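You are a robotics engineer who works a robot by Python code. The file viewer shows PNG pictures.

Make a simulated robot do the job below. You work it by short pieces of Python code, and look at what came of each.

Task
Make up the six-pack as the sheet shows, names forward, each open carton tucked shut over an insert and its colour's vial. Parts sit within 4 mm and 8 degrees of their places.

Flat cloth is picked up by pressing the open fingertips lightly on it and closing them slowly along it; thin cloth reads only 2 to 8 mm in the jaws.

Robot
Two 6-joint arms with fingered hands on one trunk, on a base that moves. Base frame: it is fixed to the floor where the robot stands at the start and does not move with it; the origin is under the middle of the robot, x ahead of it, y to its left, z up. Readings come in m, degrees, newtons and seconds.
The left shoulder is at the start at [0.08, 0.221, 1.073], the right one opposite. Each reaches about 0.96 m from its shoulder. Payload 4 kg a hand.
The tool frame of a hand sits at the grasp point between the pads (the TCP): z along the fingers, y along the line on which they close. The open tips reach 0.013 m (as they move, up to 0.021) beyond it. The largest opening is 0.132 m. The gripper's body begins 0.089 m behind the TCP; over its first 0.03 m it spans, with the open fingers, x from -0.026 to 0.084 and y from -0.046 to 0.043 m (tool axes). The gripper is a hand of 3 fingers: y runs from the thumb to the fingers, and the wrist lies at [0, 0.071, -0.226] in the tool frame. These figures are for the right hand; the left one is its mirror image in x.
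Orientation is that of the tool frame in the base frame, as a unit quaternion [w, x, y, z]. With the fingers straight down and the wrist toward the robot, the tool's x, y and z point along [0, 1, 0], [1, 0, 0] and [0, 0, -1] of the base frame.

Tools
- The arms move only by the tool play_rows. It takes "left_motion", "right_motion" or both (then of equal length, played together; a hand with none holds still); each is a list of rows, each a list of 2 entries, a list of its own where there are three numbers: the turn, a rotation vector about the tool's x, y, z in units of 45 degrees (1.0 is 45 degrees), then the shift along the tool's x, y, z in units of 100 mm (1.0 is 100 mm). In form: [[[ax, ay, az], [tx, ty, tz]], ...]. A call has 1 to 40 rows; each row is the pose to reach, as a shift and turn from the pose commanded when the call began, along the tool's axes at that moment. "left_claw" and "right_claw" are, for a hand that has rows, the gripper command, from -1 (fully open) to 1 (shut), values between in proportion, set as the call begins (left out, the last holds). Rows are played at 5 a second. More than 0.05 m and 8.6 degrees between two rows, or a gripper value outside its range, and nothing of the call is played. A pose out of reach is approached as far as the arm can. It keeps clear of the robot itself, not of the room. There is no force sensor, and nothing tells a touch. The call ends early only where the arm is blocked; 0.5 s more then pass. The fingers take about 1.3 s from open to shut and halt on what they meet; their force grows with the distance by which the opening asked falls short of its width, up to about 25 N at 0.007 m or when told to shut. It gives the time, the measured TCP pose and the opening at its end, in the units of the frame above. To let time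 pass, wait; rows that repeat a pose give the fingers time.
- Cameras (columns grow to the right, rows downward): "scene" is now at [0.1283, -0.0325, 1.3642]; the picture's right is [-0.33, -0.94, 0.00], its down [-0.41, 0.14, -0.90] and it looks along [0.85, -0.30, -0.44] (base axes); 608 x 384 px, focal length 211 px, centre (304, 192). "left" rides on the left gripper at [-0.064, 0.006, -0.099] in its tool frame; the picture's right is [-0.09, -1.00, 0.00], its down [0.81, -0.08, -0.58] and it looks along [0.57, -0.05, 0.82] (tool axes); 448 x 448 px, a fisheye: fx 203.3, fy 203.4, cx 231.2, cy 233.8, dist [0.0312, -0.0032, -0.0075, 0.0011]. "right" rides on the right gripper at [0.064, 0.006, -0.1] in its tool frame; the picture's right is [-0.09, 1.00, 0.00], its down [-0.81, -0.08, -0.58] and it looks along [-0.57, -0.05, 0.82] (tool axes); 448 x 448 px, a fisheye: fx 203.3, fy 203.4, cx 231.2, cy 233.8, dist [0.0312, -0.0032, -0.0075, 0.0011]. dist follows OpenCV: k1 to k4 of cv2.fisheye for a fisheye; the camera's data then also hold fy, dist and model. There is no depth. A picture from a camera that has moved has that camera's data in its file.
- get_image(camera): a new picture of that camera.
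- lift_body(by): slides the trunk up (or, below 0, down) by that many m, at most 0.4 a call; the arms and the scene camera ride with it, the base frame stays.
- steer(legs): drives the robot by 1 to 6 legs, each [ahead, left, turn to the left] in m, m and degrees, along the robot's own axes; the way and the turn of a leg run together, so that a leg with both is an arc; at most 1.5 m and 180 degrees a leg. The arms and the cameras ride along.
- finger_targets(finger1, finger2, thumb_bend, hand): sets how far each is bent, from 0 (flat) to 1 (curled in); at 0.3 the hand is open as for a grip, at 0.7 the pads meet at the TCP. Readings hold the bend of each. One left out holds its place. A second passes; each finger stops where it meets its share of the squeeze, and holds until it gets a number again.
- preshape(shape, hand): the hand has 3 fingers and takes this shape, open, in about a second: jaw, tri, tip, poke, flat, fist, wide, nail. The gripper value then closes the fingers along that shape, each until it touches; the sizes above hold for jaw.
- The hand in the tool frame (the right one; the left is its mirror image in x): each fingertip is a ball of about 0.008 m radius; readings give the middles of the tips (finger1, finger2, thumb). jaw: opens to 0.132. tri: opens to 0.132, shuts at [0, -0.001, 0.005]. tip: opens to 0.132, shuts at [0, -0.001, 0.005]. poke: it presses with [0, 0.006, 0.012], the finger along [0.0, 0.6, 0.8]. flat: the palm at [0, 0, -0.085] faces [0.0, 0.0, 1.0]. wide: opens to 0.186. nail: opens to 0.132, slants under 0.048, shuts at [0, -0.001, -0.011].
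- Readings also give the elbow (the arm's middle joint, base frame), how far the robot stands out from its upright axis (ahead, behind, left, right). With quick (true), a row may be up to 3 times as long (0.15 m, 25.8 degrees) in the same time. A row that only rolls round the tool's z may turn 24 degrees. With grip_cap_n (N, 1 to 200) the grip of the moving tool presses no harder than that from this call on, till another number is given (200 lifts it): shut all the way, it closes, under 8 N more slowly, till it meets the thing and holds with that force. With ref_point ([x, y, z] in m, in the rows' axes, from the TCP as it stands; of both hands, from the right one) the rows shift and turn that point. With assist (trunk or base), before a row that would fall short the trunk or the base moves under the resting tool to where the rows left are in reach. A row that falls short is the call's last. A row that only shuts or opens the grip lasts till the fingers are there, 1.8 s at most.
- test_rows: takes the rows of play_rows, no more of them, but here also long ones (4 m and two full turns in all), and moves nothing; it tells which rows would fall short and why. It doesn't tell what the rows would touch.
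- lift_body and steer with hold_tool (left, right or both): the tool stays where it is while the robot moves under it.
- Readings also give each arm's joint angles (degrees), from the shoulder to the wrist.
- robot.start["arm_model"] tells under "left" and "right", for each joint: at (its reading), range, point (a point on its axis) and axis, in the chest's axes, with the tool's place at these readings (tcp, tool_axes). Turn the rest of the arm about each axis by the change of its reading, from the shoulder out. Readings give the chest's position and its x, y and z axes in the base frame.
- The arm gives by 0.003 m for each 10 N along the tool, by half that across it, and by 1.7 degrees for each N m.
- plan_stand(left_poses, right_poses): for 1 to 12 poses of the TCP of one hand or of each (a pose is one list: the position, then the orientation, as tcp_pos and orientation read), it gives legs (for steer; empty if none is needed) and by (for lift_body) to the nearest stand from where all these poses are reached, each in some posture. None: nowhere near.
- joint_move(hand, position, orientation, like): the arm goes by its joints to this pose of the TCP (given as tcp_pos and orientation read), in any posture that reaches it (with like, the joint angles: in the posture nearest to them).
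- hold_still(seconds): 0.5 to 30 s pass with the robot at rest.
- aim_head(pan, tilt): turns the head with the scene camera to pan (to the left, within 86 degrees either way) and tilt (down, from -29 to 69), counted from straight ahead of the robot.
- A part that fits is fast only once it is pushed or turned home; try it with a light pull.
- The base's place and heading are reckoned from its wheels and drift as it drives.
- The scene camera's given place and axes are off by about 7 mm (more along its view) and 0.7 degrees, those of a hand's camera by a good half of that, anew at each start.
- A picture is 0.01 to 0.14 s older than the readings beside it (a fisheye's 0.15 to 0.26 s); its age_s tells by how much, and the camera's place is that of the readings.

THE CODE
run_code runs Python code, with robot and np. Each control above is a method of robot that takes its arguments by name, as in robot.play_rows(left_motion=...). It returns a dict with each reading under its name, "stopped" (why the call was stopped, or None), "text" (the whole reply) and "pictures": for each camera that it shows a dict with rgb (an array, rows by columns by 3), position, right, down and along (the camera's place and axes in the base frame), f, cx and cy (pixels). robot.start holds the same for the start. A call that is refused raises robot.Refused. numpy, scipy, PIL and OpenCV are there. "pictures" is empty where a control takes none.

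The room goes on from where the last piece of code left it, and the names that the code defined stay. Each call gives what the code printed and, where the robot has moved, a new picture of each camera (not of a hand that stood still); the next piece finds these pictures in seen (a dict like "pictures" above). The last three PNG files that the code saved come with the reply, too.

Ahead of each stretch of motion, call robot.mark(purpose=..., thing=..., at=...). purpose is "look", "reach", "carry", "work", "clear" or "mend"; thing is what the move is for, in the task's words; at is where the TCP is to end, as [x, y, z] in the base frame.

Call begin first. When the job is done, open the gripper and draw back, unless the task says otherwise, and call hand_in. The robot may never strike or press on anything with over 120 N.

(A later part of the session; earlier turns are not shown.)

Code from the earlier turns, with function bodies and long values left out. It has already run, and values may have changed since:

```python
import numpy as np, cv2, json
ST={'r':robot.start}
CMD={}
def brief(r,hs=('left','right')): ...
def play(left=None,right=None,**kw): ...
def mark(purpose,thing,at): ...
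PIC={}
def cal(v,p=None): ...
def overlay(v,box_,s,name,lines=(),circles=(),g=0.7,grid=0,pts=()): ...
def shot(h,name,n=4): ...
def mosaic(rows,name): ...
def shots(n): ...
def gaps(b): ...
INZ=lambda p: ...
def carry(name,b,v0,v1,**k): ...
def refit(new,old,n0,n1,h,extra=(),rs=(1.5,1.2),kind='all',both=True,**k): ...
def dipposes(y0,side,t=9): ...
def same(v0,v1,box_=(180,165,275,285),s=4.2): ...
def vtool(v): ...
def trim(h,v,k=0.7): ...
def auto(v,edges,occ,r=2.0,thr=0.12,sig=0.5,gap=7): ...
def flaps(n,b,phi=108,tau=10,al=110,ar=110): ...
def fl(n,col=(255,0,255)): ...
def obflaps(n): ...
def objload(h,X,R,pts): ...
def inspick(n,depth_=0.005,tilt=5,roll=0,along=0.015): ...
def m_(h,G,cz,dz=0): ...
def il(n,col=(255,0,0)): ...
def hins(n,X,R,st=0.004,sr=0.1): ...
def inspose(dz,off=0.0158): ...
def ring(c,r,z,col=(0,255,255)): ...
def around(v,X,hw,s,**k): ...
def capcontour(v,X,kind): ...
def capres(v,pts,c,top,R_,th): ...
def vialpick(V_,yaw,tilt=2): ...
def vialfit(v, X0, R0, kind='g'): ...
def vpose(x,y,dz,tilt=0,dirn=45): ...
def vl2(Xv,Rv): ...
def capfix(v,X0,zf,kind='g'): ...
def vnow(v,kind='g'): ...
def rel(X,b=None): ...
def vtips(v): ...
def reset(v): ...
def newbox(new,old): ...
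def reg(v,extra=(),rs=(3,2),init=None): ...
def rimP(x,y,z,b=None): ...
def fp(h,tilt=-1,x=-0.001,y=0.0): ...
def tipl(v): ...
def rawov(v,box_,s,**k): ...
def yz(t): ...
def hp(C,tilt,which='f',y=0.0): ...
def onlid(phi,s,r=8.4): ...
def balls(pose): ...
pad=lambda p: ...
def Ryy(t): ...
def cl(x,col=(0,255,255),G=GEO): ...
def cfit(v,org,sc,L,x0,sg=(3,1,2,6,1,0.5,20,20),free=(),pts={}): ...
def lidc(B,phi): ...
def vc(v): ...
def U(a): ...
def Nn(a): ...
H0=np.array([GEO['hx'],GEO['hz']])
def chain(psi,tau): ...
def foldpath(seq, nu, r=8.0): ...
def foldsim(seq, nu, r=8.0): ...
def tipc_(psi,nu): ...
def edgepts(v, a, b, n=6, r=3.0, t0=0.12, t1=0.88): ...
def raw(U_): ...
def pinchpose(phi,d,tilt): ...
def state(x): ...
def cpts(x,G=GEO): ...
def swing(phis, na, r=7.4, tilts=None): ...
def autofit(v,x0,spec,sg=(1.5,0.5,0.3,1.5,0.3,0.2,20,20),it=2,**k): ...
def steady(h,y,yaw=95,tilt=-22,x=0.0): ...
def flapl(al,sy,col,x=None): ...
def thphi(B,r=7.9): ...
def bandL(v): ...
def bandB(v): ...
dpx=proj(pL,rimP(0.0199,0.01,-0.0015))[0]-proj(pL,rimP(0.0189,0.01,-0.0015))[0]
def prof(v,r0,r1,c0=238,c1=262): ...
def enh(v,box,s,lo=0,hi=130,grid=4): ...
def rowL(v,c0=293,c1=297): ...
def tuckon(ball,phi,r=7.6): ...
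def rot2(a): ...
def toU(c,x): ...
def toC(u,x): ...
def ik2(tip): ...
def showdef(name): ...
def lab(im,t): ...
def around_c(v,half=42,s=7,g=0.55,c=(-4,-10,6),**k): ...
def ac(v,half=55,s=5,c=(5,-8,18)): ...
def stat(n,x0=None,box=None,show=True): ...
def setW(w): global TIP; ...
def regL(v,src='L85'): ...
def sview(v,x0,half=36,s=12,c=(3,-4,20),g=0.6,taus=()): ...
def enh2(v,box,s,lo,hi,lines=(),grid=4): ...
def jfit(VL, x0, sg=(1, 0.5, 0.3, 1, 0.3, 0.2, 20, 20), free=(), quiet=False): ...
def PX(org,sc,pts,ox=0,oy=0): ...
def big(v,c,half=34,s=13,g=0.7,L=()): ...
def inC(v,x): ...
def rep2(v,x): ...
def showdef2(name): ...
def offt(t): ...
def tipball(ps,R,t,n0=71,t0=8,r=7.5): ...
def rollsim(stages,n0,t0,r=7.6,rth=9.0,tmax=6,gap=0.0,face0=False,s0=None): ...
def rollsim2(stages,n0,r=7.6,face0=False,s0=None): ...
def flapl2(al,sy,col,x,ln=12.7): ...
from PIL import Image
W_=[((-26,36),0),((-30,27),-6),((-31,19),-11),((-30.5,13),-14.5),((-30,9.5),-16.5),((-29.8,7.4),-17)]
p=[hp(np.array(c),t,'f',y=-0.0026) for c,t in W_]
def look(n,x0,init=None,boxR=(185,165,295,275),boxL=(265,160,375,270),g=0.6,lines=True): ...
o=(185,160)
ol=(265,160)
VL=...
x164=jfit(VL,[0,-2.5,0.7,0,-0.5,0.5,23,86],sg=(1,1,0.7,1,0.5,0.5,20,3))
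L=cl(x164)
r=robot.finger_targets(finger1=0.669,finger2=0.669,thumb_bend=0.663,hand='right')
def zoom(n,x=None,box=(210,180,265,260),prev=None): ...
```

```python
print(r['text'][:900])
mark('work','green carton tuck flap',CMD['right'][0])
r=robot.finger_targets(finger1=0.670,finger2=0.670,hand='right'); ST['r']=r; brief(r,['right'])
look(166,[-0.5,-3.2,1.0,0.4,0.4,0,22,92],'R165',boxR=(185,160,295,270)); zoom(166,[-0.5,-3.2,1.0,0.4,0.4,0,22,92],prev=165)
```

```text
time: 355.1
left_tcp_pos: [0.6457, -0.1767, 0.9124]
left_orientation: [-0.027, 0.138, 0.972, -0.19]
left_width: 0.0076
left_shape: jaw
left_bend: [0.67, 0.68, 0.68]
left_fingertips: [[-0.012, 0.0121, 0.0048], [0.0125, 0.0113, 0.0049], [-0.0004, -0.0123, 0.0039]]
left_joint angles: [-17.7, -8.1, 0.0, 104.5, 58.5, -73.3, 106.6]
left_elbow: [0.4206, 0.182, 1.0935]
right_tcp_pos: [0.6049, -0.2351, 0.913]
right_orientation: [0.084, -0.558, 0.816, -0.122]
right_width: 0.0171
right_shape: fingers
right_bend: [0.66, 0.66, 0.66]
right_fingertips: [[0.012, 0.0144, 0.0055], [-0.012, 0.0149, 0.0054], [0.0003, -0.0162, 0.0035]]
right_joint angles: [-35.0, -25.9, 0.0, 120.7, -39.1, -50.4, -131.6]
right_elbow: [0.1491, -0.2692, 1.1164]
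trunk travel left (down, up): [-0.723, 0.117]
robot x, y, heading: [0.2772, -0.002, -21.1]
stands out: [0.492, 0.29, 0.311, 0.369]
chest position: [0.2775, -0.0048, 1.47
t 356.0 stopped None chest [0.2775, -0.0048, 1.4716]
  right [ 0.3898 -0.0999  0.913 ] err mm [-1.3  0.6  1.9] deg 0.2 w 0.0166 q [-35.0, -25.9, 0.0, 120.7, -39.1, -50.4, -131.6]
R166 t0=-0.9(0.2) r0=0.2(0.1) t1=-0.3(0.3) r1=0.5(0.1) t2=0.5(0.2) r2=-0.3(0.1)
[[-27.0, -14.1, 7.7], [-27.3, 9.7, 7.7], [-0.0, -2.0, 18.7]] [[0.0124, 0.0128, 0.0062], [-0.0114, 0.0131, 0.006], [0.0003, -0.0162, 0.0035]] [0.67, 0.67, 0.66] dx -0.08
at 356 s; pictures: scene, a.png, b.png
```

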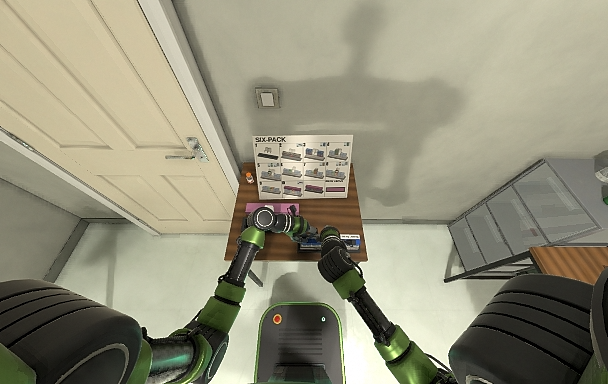

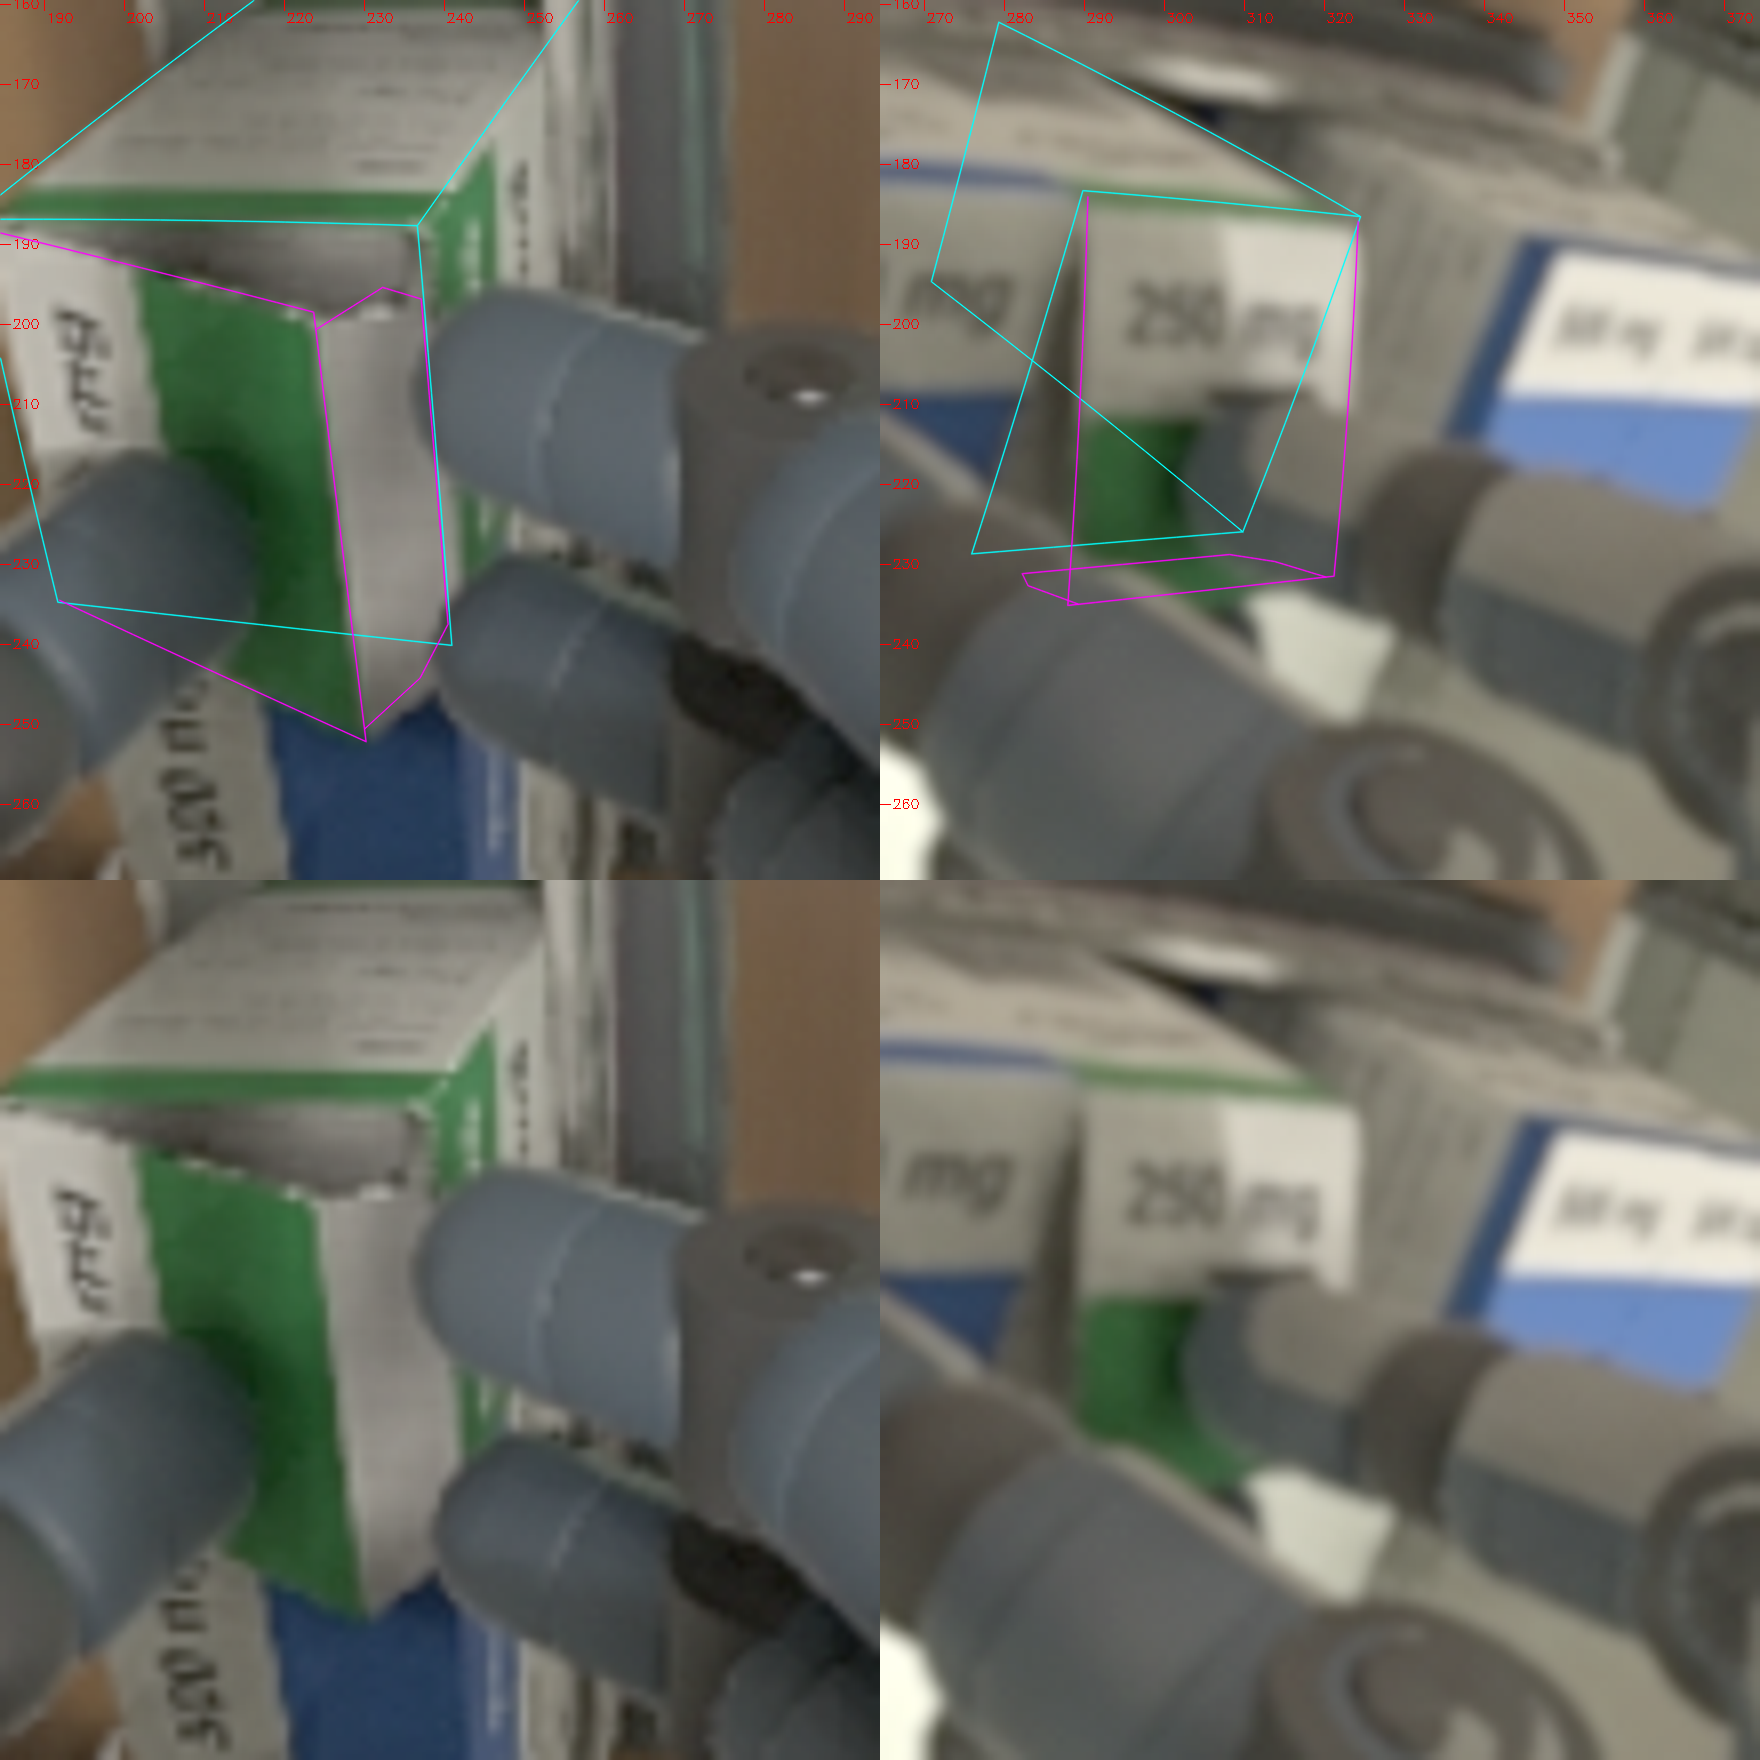

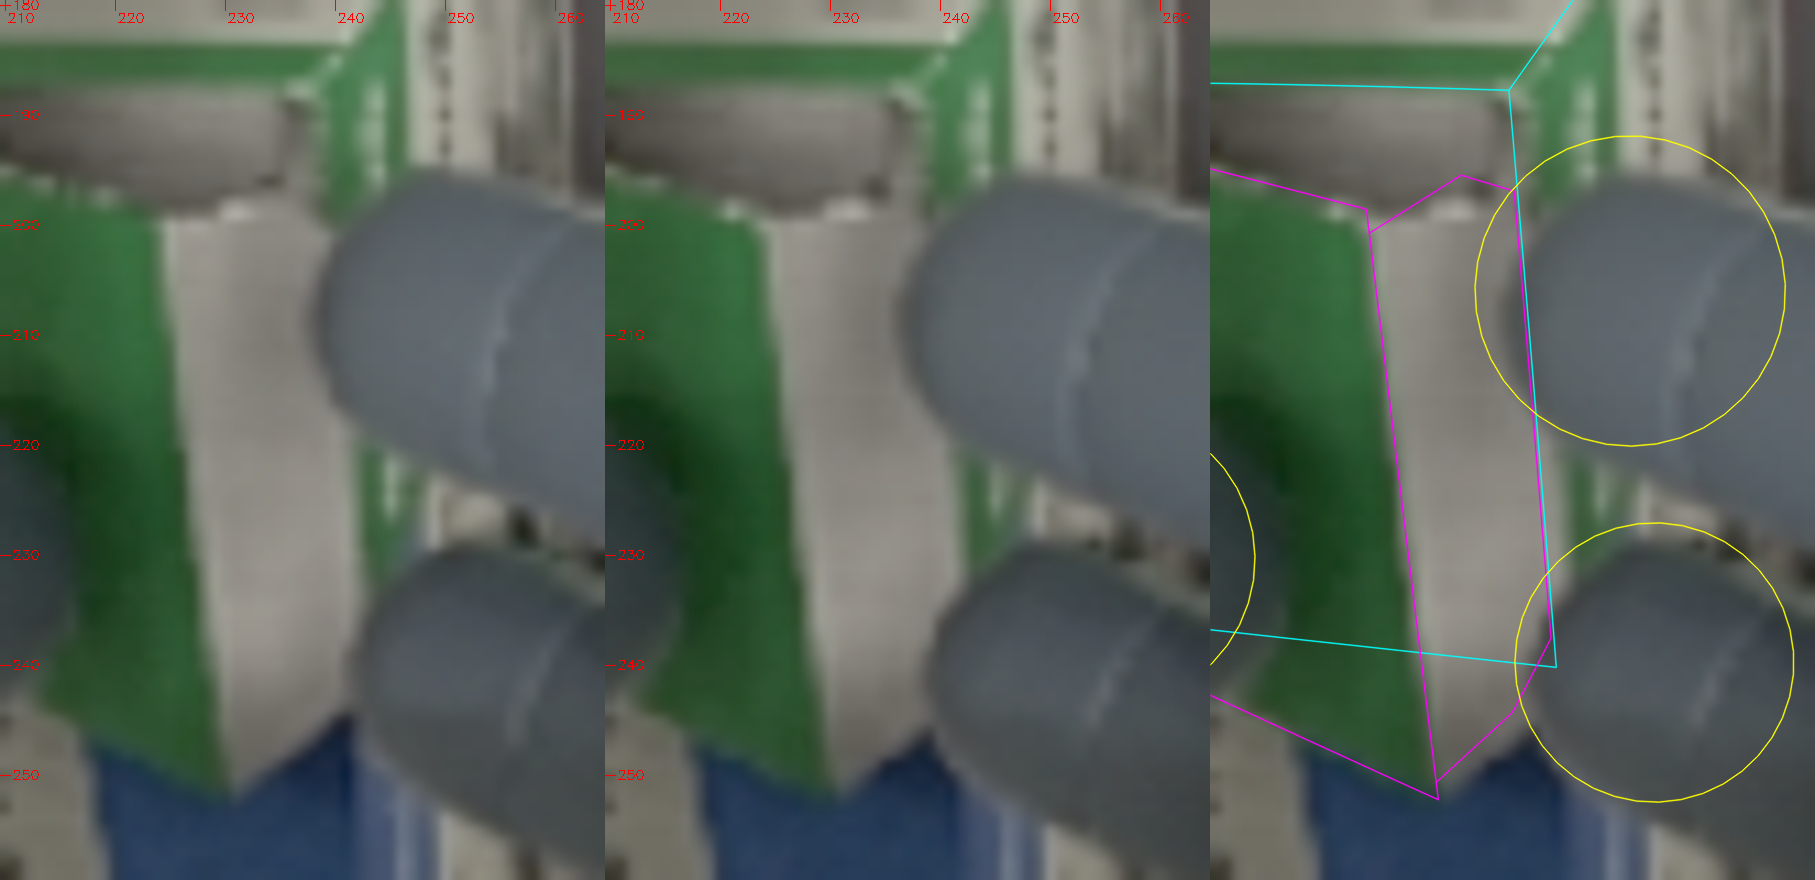

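```python
o=(185,160); ol=(265,160); o2=(210,180)
def VR(E,tip,rim,extra={}):
    d={'BRT-FRT':PX(o,8,[(60,218),(230,219),(400,220)]),'eL-eR':PX(o2,11,E,605),'tL-tR':PX(o2,11,tip,605),'FRT-FLT':PX(o2,11,rim,605)}; d.update(extra); return d
VL={'R166':VR([(768,240),(793,480),(820,720)],[(947,450),(958,520)],[(917,130),(920,180)],{'hR-eR':PX(o,8,[(60,250),(180,285),(290,315)]),'hL-eL':PX(o,8,[(245,680),(345,732)]),'FRT-FRB':PX(o,8,[(450,185),(485,140)])}),
    'L166':{'eL-eR':PX(ol,8,[(1215,603),(1290,595)],880),'hL-eL':PX(ol,8,[(1088,240),(1085,400),(1081,520)],880),'hR-hL':PX(ol,8,[(1130,207),(1330,228)],880),'hR-eR':PX(ol,8,[(1360,250),(1353,380)],880)}}
x166=jfit(VL,[-0.3,-3,0.7,0,-0.2,0.3,22,90],sg=(1,1,0.5,1,0.5,0.5,20,20)); rep2('R166',x166)
print(rel(cal('R166')['position']))
zoom(166,x166)
```

```text
dx=-1.2(0.2) dy=-3.5(0.2) dz=1.2(0.2) pitch=-0.1(0.7) yaw=0.3(0.3) roll=-0.4(0.4) phi=23.8(0.7) tau=87.0(1.7) {'R166:hL-eL': [-1.0, -0.7]}
balls [[-25.8, -10.8, 6.5], [-26.1, 13.0, 6.7], [1.2, 1.3, 17.5]] E [-15.2  15.1] tip [-20.5   4.6] psi 6.3 tipdist [np.float64(5.6), np.float64(6.0)] along/normal [[12.5, 5.6], [12.4, 5.9]] thumb n 8.8
[-51.9 -67.2 107.3]
at 356 s; pictures: b.png
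```

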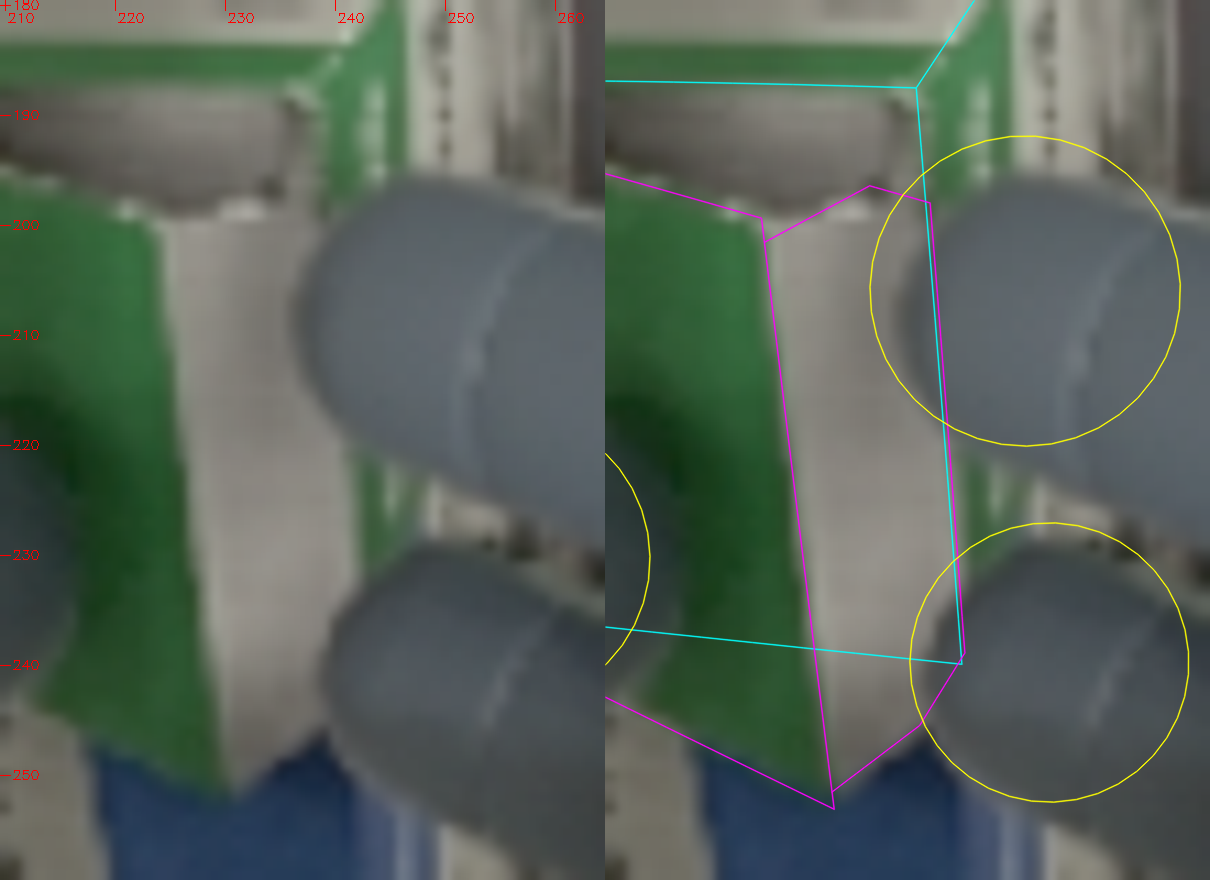

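```python
mark('work','green carton tuck flap',CMD['right'][0])
r=robot.finger_targets(finger1=0.676,finger2=0.676,hand='right'); ST['r']=r; brief(r,['right'])
def look2(n,prev,x=None):
    v='R%d'%n; shots(n); reg(v,init='R%d'%prev,rs=(3,2,1.5)); regL('L%d'%n,'L163b'); r=ST['r']
    print(rel(vtips(v)).tolist(),r['right_fingertips'],r['right_bend'],'dx',round((bandL('L%d'%n)-bandL('L163b'))/dpx[1],2))
    zoom(n,x,prev=prev)
look2(167,166,np.r_[x166[:7],96])
```

```text
t 356.9 stopped None chest [0.2775, -0.0048, 1.4716]
  right [ 0.3898 -0.0999  0.913 ] err mm [-1.3  0.6  1.9] deg 0.2 w 0.0166 q [-35.0, -25.9, 0.0, 120.7, -39.1, -50.4, -131.6]
R167 t0=-0.9(0.2) r0=0.2(0.1) t1=-0.3(0.3) r1=0.5(0.1) t2=0.5(0.2) r2=-0.3(0.1)
[[-27.0, -14.1, 7.6], [-27.3, 9.7, 7.6], [-0.0, -2.0, 18.7]] [[0.0124, 0.0128, 0.0062], [-0.0114, 0.0131, 0.006], [0.0003, -0.0162, 0.0035]] [0.67, 0.67, 0.66] dx -0.04
at 357 s; pictures: scene, b.png
```

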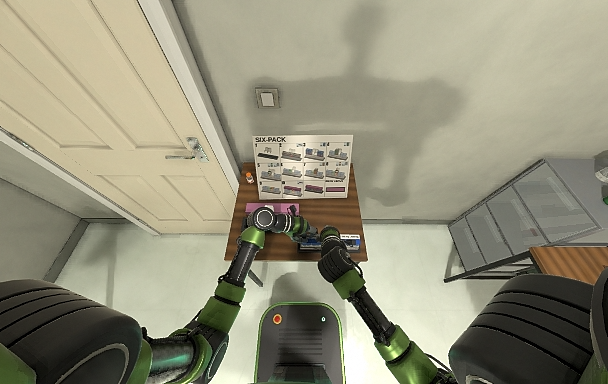

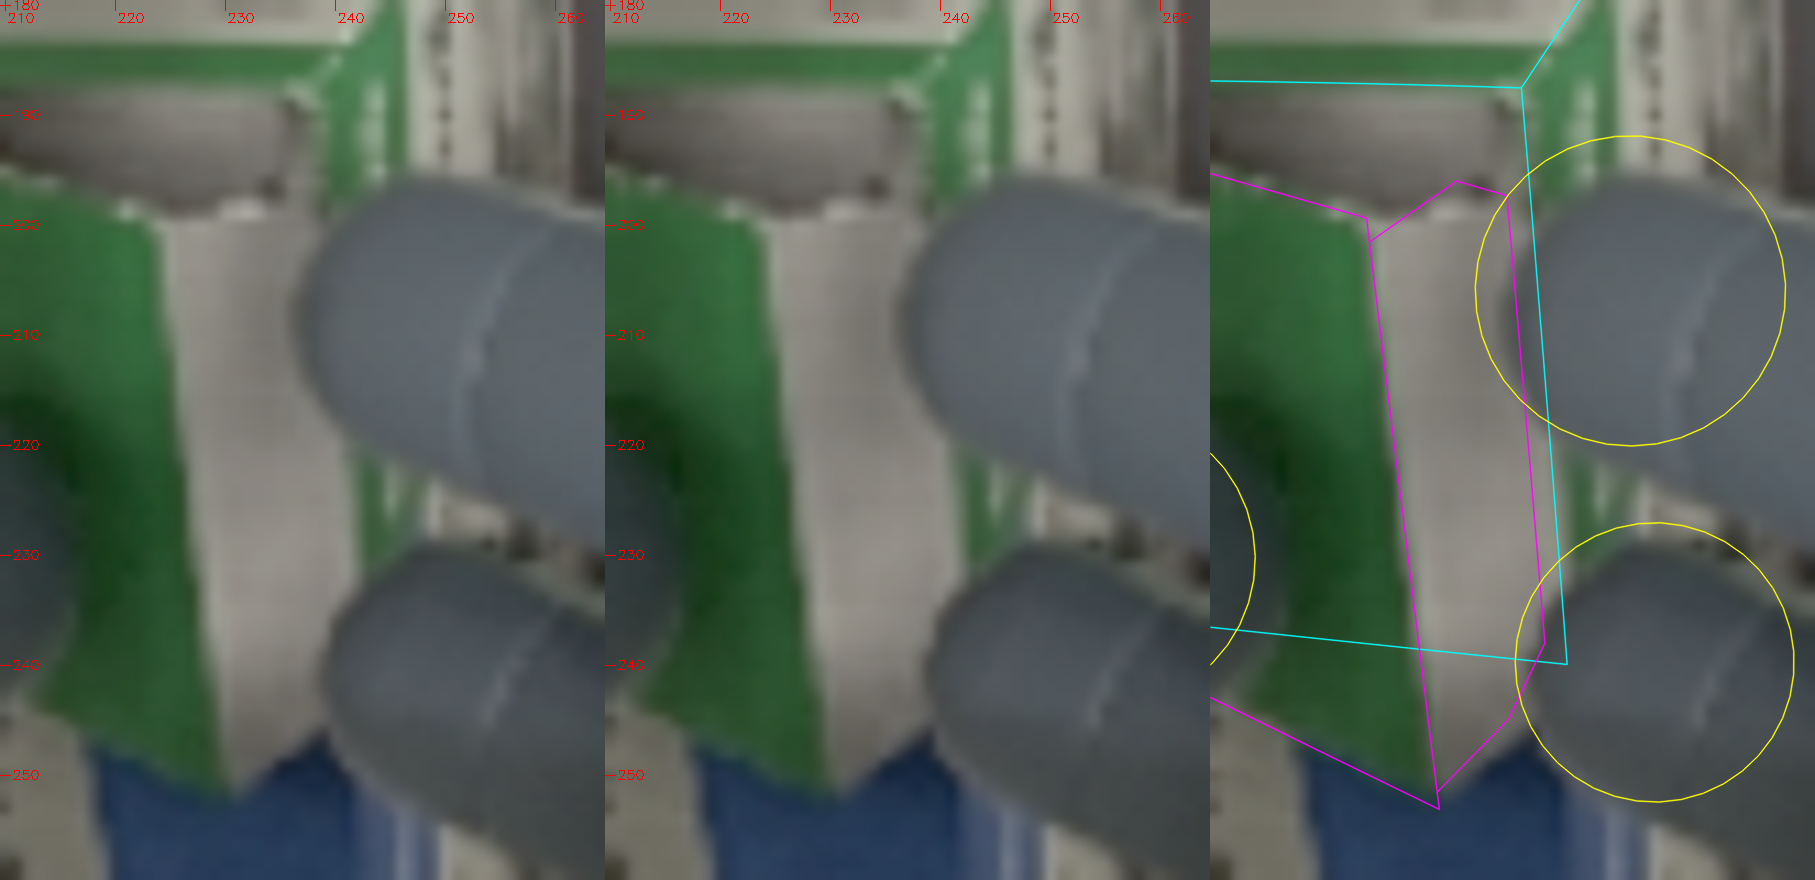

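```python
def nudge(dx,dz,dy=0.0,n=1):
    P,T=CMD['right']; d=np.array([dx,dy,dz])/1000
    return play(right=[(P+d*(i+1)/n,T) for i in range(n)])
mark('work','green carton tuck flap',CMD['right'][0]+[0.001,0,-0.001])
r=nudge(0.9,-1.1)
look2(168,167,np.r_[x166[:6],22.5,96])
```

```text
t 357.5 stopped None chest [0.2775, -0.0048, 1.4716]
  right [ 0.3917 -0.0995  0.9127] err mm [-0.3  1.   2.7] deg 0.2 w 0.0166 q [-35.0, -25.9, 0.0, 120.7, -39.0, -50.4, -131.7]
R168 t0=-0.7(0.2) r0=0.1(0.1) t1=-0.1(0.3) r1=0.5(0.1) t2=0.1(0.2) r2=-0.3(0.1)
[[-27.0, -14.1, 7.8], [-27.3, 9.7, 7.8], [-0.1, -2.0, 18.8]] [[0.0124, 0.0128, 0.0062], [-0.0114, 0.0131, 0.006], [0.0003, -0.0162, 0.0035]] [0.67, 0.67, 0.66] dx -0.04
at 358 s; pictures: scene, b.png
```

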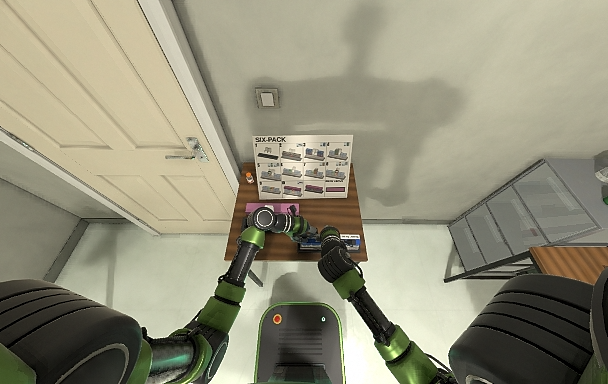

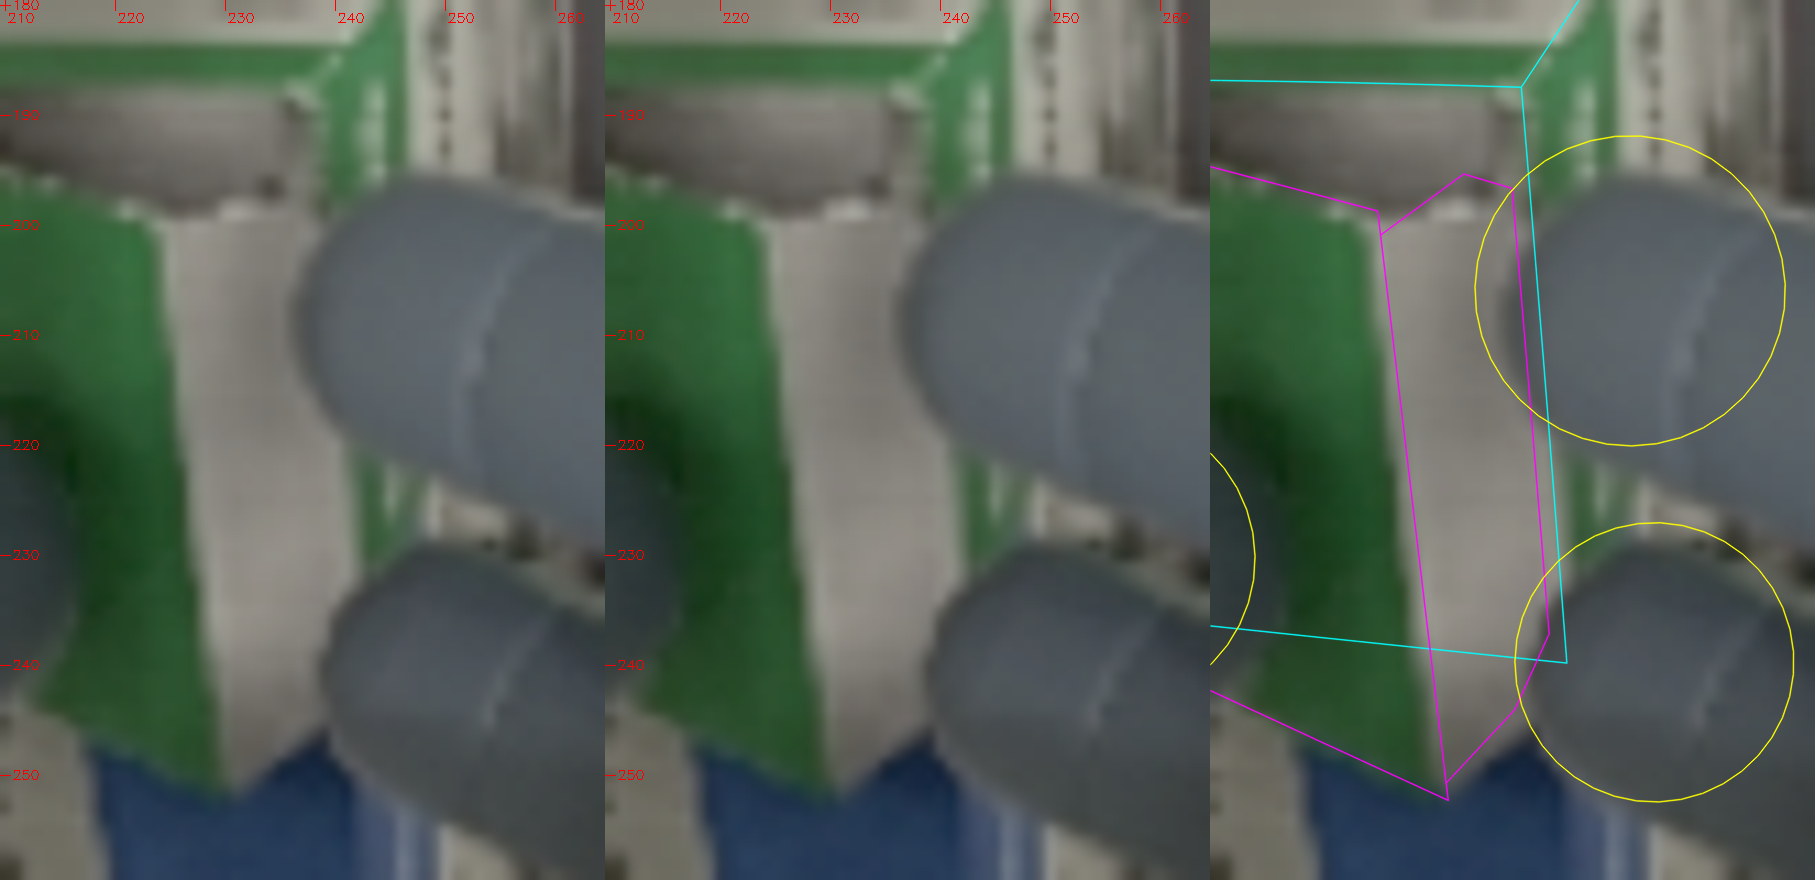

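```python
look2(169,168,np.r_[x166[:6],22.5,96])
print(PIC['R169'].get('age_s'))
```

```text
R169 t0=-0.7(0.2) r0=0.2(0.1) t1=-0.1(0.3) r1=0.5(0.1) t2=0.2(0.2) r2=-0.3(0.1)
[[-27.0, -14.2, 7.7], [-27.3, 9.6, 7.7], [-0.0, -2.0, 18.7]] [[0.0124, 0.0128, 0.0062], [-0.0114, 0.0131, 0.006], [0.0003, -0.0162, 0.0035]] [0.67, 0.67, 0.66] dx -0.07
0.239
at 358 s; pictures: b.png
```

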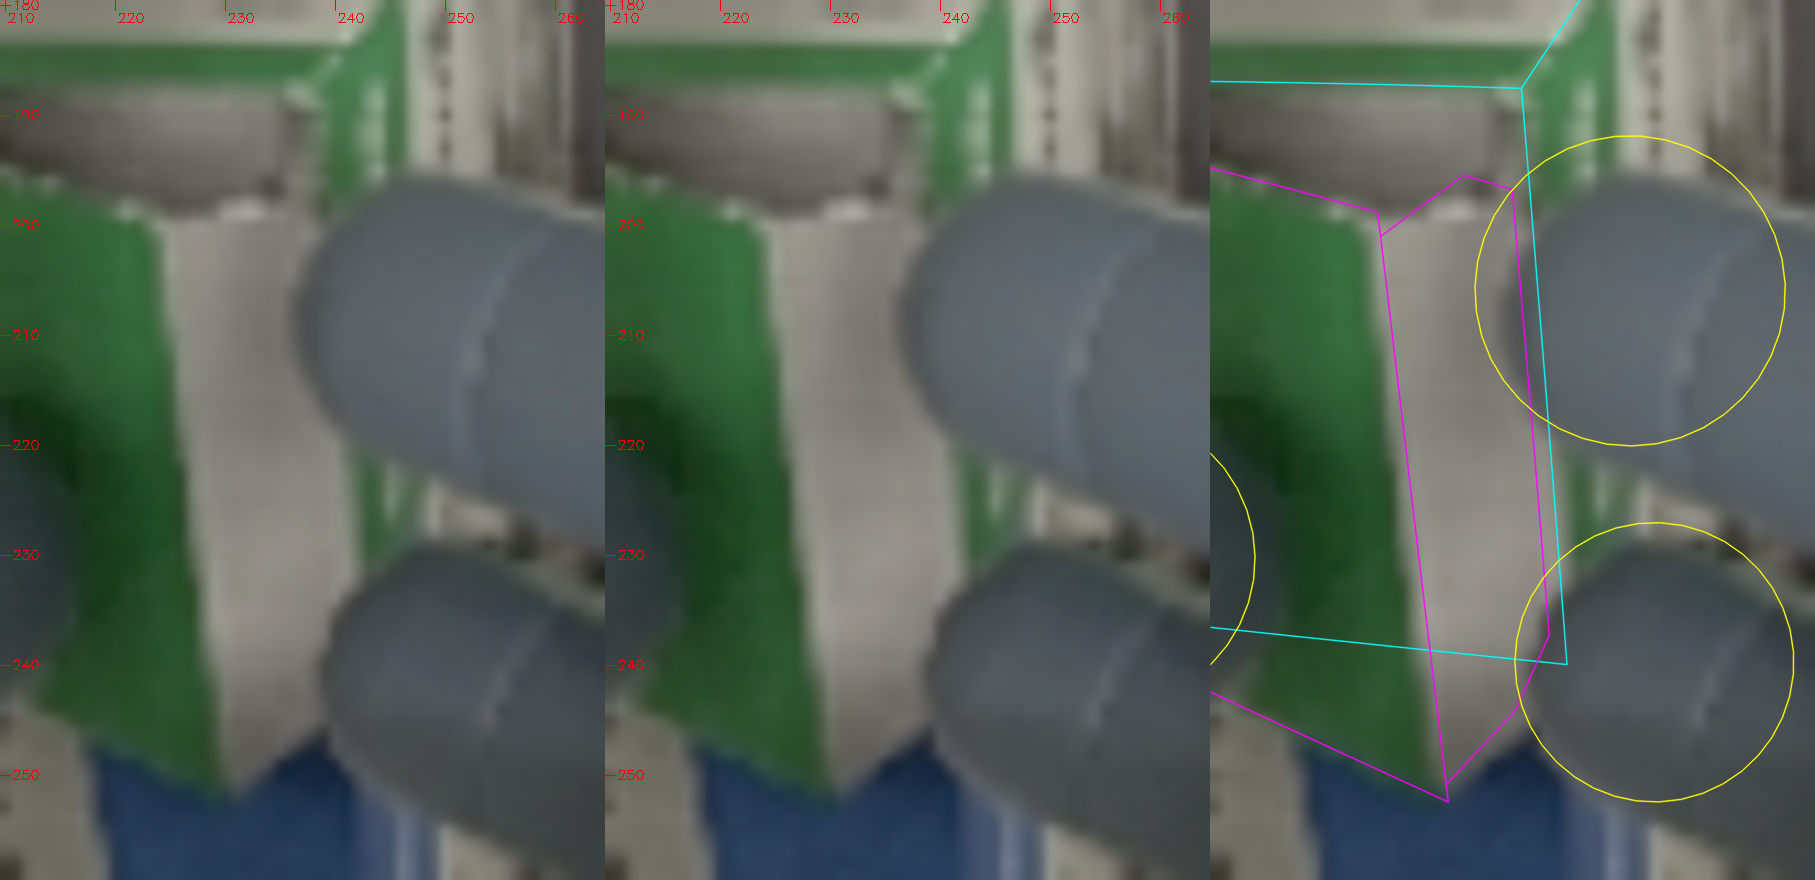

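```python
r=robot.hold_still(seconds=0.5); ST['r']=r; brief(r,['right'])
look2(170,169,np.r_[x166[:6],22.5,96])
```

```text
t 358.0 stopped None chest [0.2775, -0.0048, 1.4716]
  right [ 0.3917 -0.0995  0.9127] err mm [-0.3  1.   2.7] deg 0.2 w 0.0166 q [-35.0, -25.9, 0.0, 120.6, -39.0, -50.4, -131.7]
R170 t0=-2.2(0.2) r0=0.2(0.1) t1=0.3(0.3) r1=0.5(0.1) t2=1.7(0.1) r2=-0.4(0.1)
[[-26.8, -14.3, 7.6], [-27.1, 9.5, 7.6], [0.2, -2.1, 18.7]] [[0.0124, 0.0128, 0.0062], [-0.0114, 0.0131, 0.006], [0.0003, -0.0162, 0.0035]] [0.67, 0.67, 0.66] dx -0.09
at 358 s; pictures: scene, b.png
```

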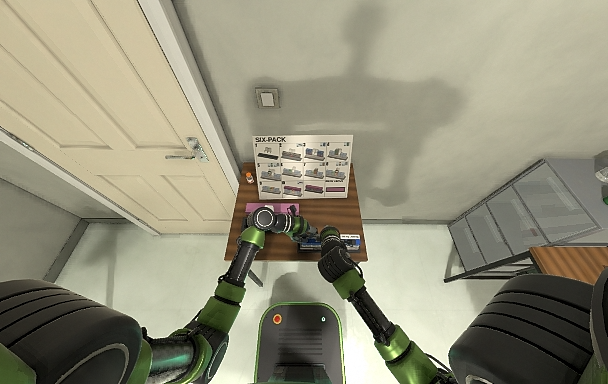

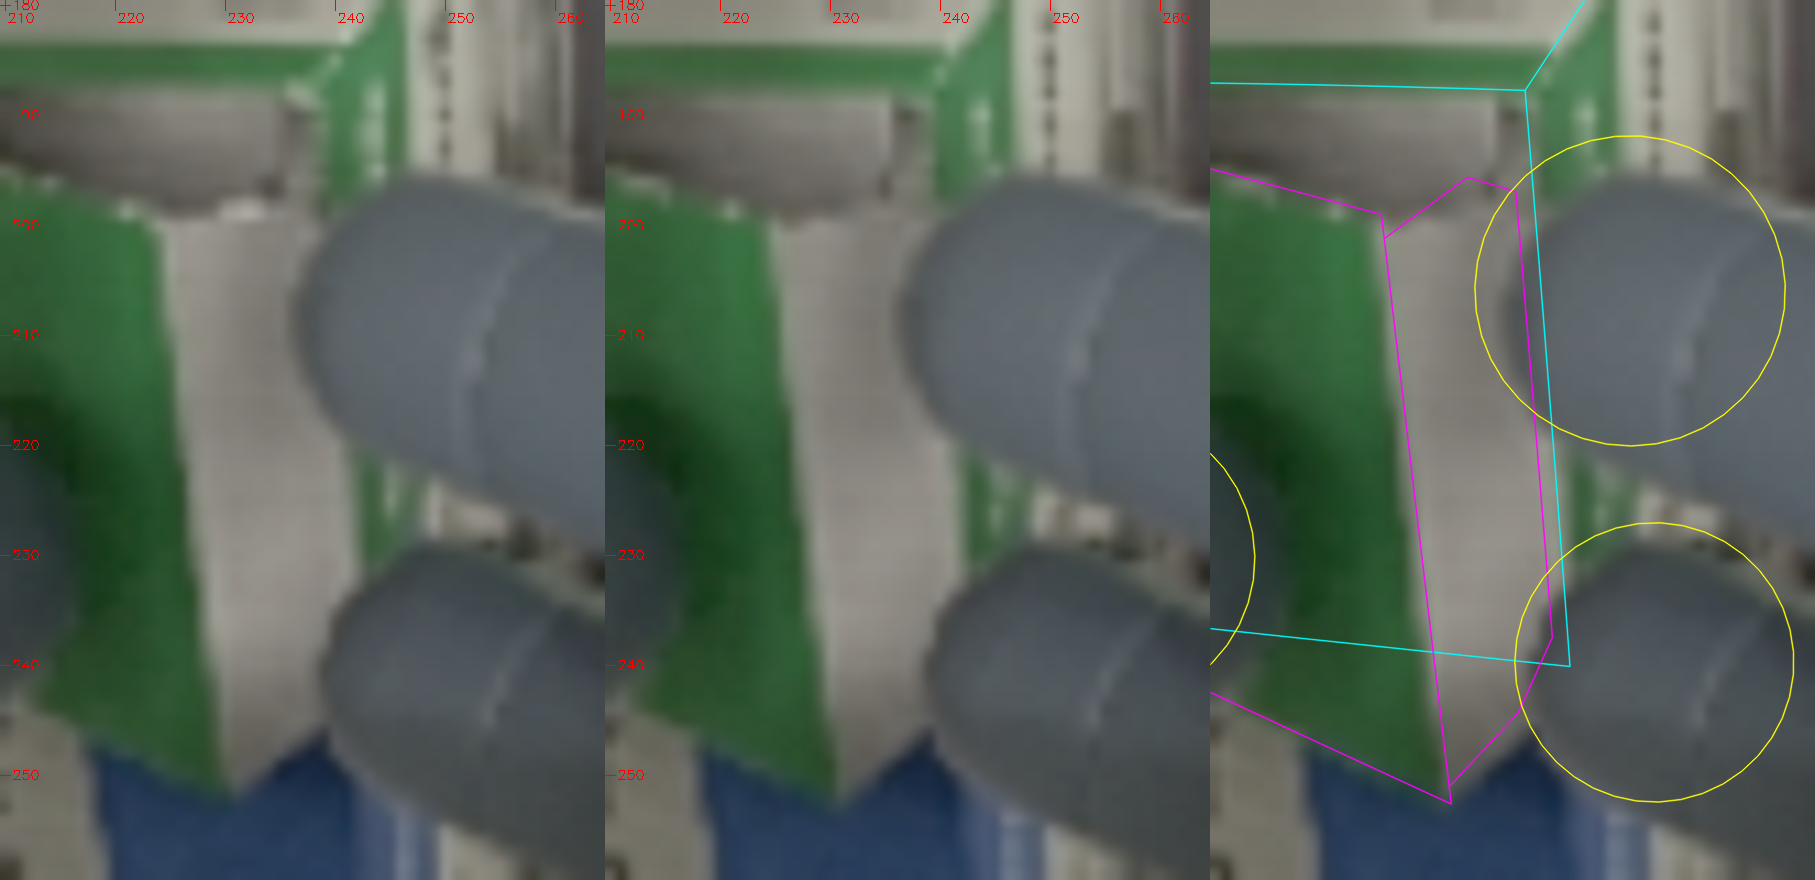

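```python
def nudge(dx,dz,dy=0.0,n=3):
    P,T=CMD['right']; d=np.array([dx,dy,dz])/1000
    return play(right=[(P+d*min(1,(i+1)/(n-1.0)),T) for i in range(n)])
mark('work','green carton tuck flap',CMD['right'][0]+[0.001,0,-0.001])
r=nudge(0.7,-1.0)
look2(171,170,np.r_[x166[:6],22.5,96])
```

```text
t 358.8 stopped None chest [0.2775, -0.0048, 1.4716]
  right [ 0.3917 -0.101   0.9129] err mm [-0.9 -0.5  3.9] deg 0.2 w 0.0166 q [-34.9, -25.8, 0.0, 120.4, -39.0, -50.1, -131.6]
R171 t0=-1.9(0.2) r0=0.2(0.1) t1=-0.0(0.3) r1=0.4(0.1) t2=1.5(0.1) r2=0.1(0.1)
[[-25.4, -14.2, 6.3], [-25.5, 9.6, 6.4], [1.7, -2.3, 17.3]] [[0.0124, 0.0128, 0.0062], [-0.0114, 0.0131, 0.006], [0.0003, -0.0162, 0.0035]] [0.67, 0.67, 0.66] dx -0.05
at 359 s; pictures: scene, b.png
```

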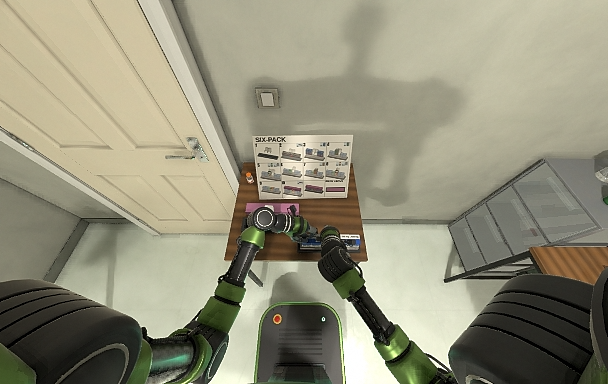

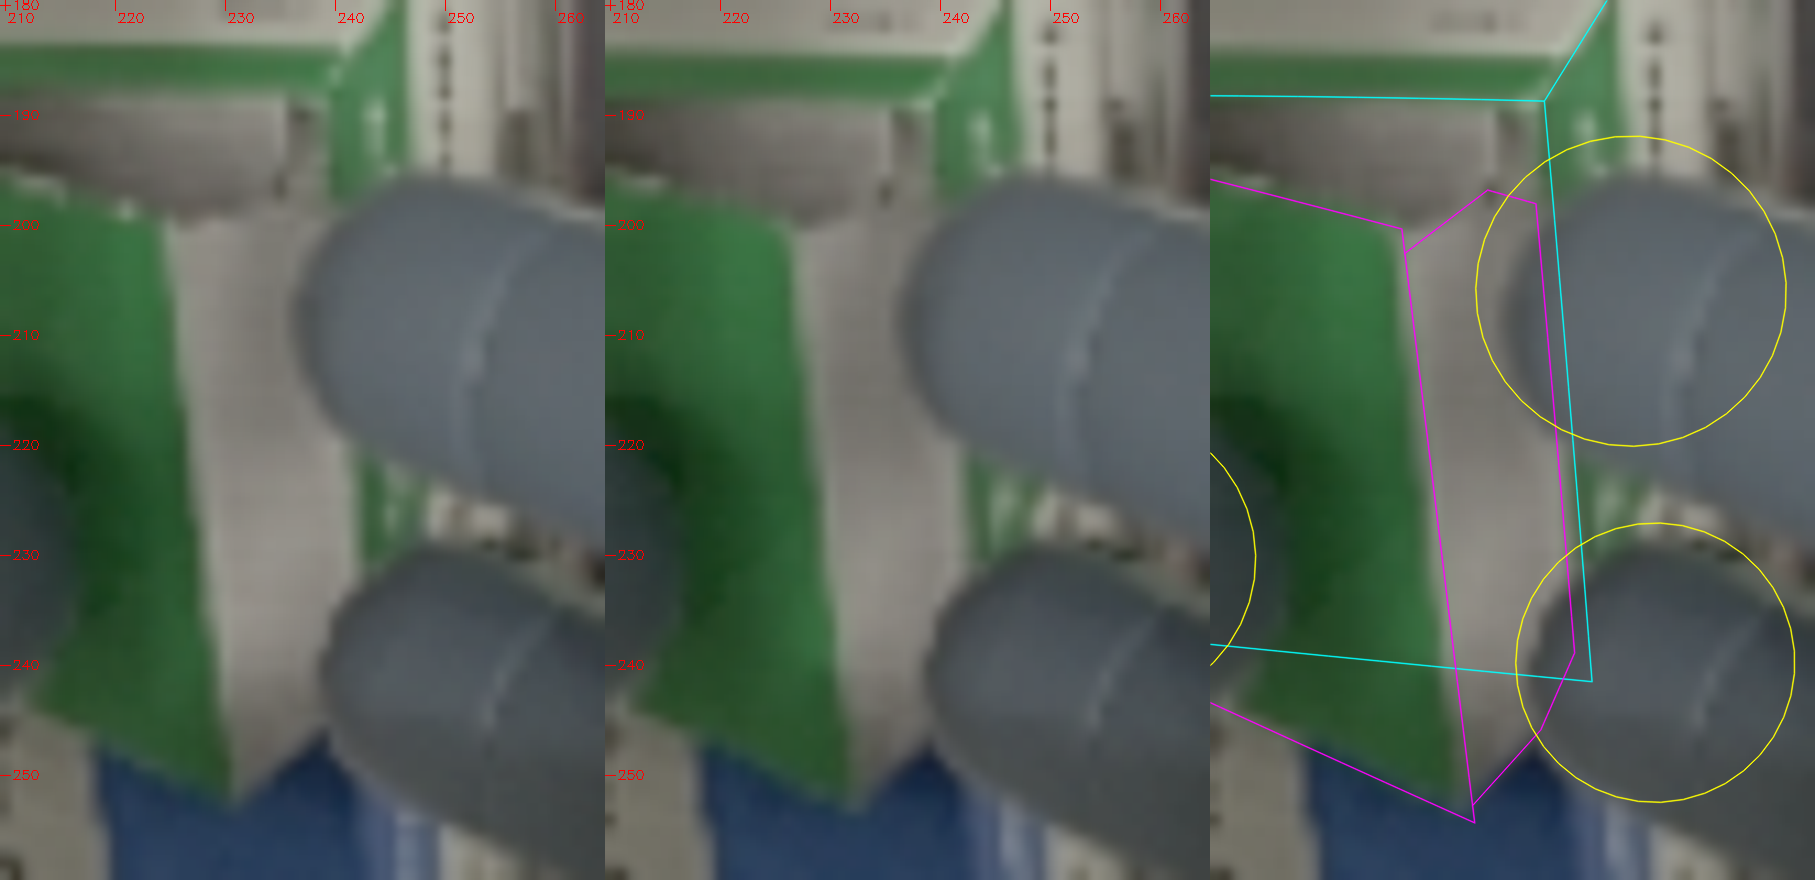

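```python
showdef2('enh2'); showdef2('shot'); showdef2('shots')
shot('right','R171b',n=16)
import cv2
def enh3(v,box,s,lo,hi):
    a=PIC[v]['rgb'][box[1]:box[3],box[0]:box[2]].astype(np.float32)
    a=cv2.resize(a,None,fx=s,fy=s,interpolation=cv2.INTER_CUBIC)
    return Image.fromarray(np.clip((a-lo)/(hi-lo)*255,0,255).astype(np.uint8))
ims=[enh3(v,(222,184,252,252),16,20,130) for v in('R164','R166','R171b')]
W=Image.new('RGB',(sum(i.width for i in ims),ims[0].height)); x_=0
for i in ims: W.paste(i,(x_,0)); x_+=i.width
W.save('a.png')
for v in('R164','R166','R170','R171b'):
    A=PIC[v]['rgb'].astype(float)
    print(v,np.round(A[222:227,234:247,0].mean(0)).astype(int),np.round(A[190:194,232:244,0].mean(0)).astype(int))
```

```text
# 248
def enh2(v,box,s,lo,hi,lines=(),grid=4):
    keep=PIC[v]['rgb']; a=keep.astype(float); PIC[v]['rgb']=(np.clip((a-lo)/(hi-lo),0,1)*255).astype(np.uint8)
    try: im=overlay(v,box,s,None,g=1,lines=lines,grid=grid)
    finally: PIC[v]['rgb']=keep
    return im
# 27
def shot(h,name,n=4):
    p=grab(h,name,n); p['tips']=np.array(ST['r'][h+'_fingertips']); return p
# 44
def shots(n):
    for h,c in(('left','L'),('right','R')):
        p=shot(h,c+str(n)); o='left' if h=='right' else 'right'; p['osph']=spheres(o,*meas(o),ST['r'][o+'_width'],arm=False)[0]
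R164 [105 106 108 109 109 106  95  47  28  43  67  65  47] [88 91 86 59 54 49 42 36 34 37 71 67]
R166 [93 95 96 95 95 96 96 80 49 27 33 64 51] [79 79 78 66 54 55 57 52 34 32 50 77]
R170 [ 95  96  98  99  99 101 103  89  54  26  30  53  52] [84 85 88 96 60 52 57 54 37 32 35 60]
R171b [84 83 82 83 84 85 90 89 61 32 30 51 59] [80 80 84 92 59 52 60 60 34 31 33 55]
at 359 s; pictures: a.png
```

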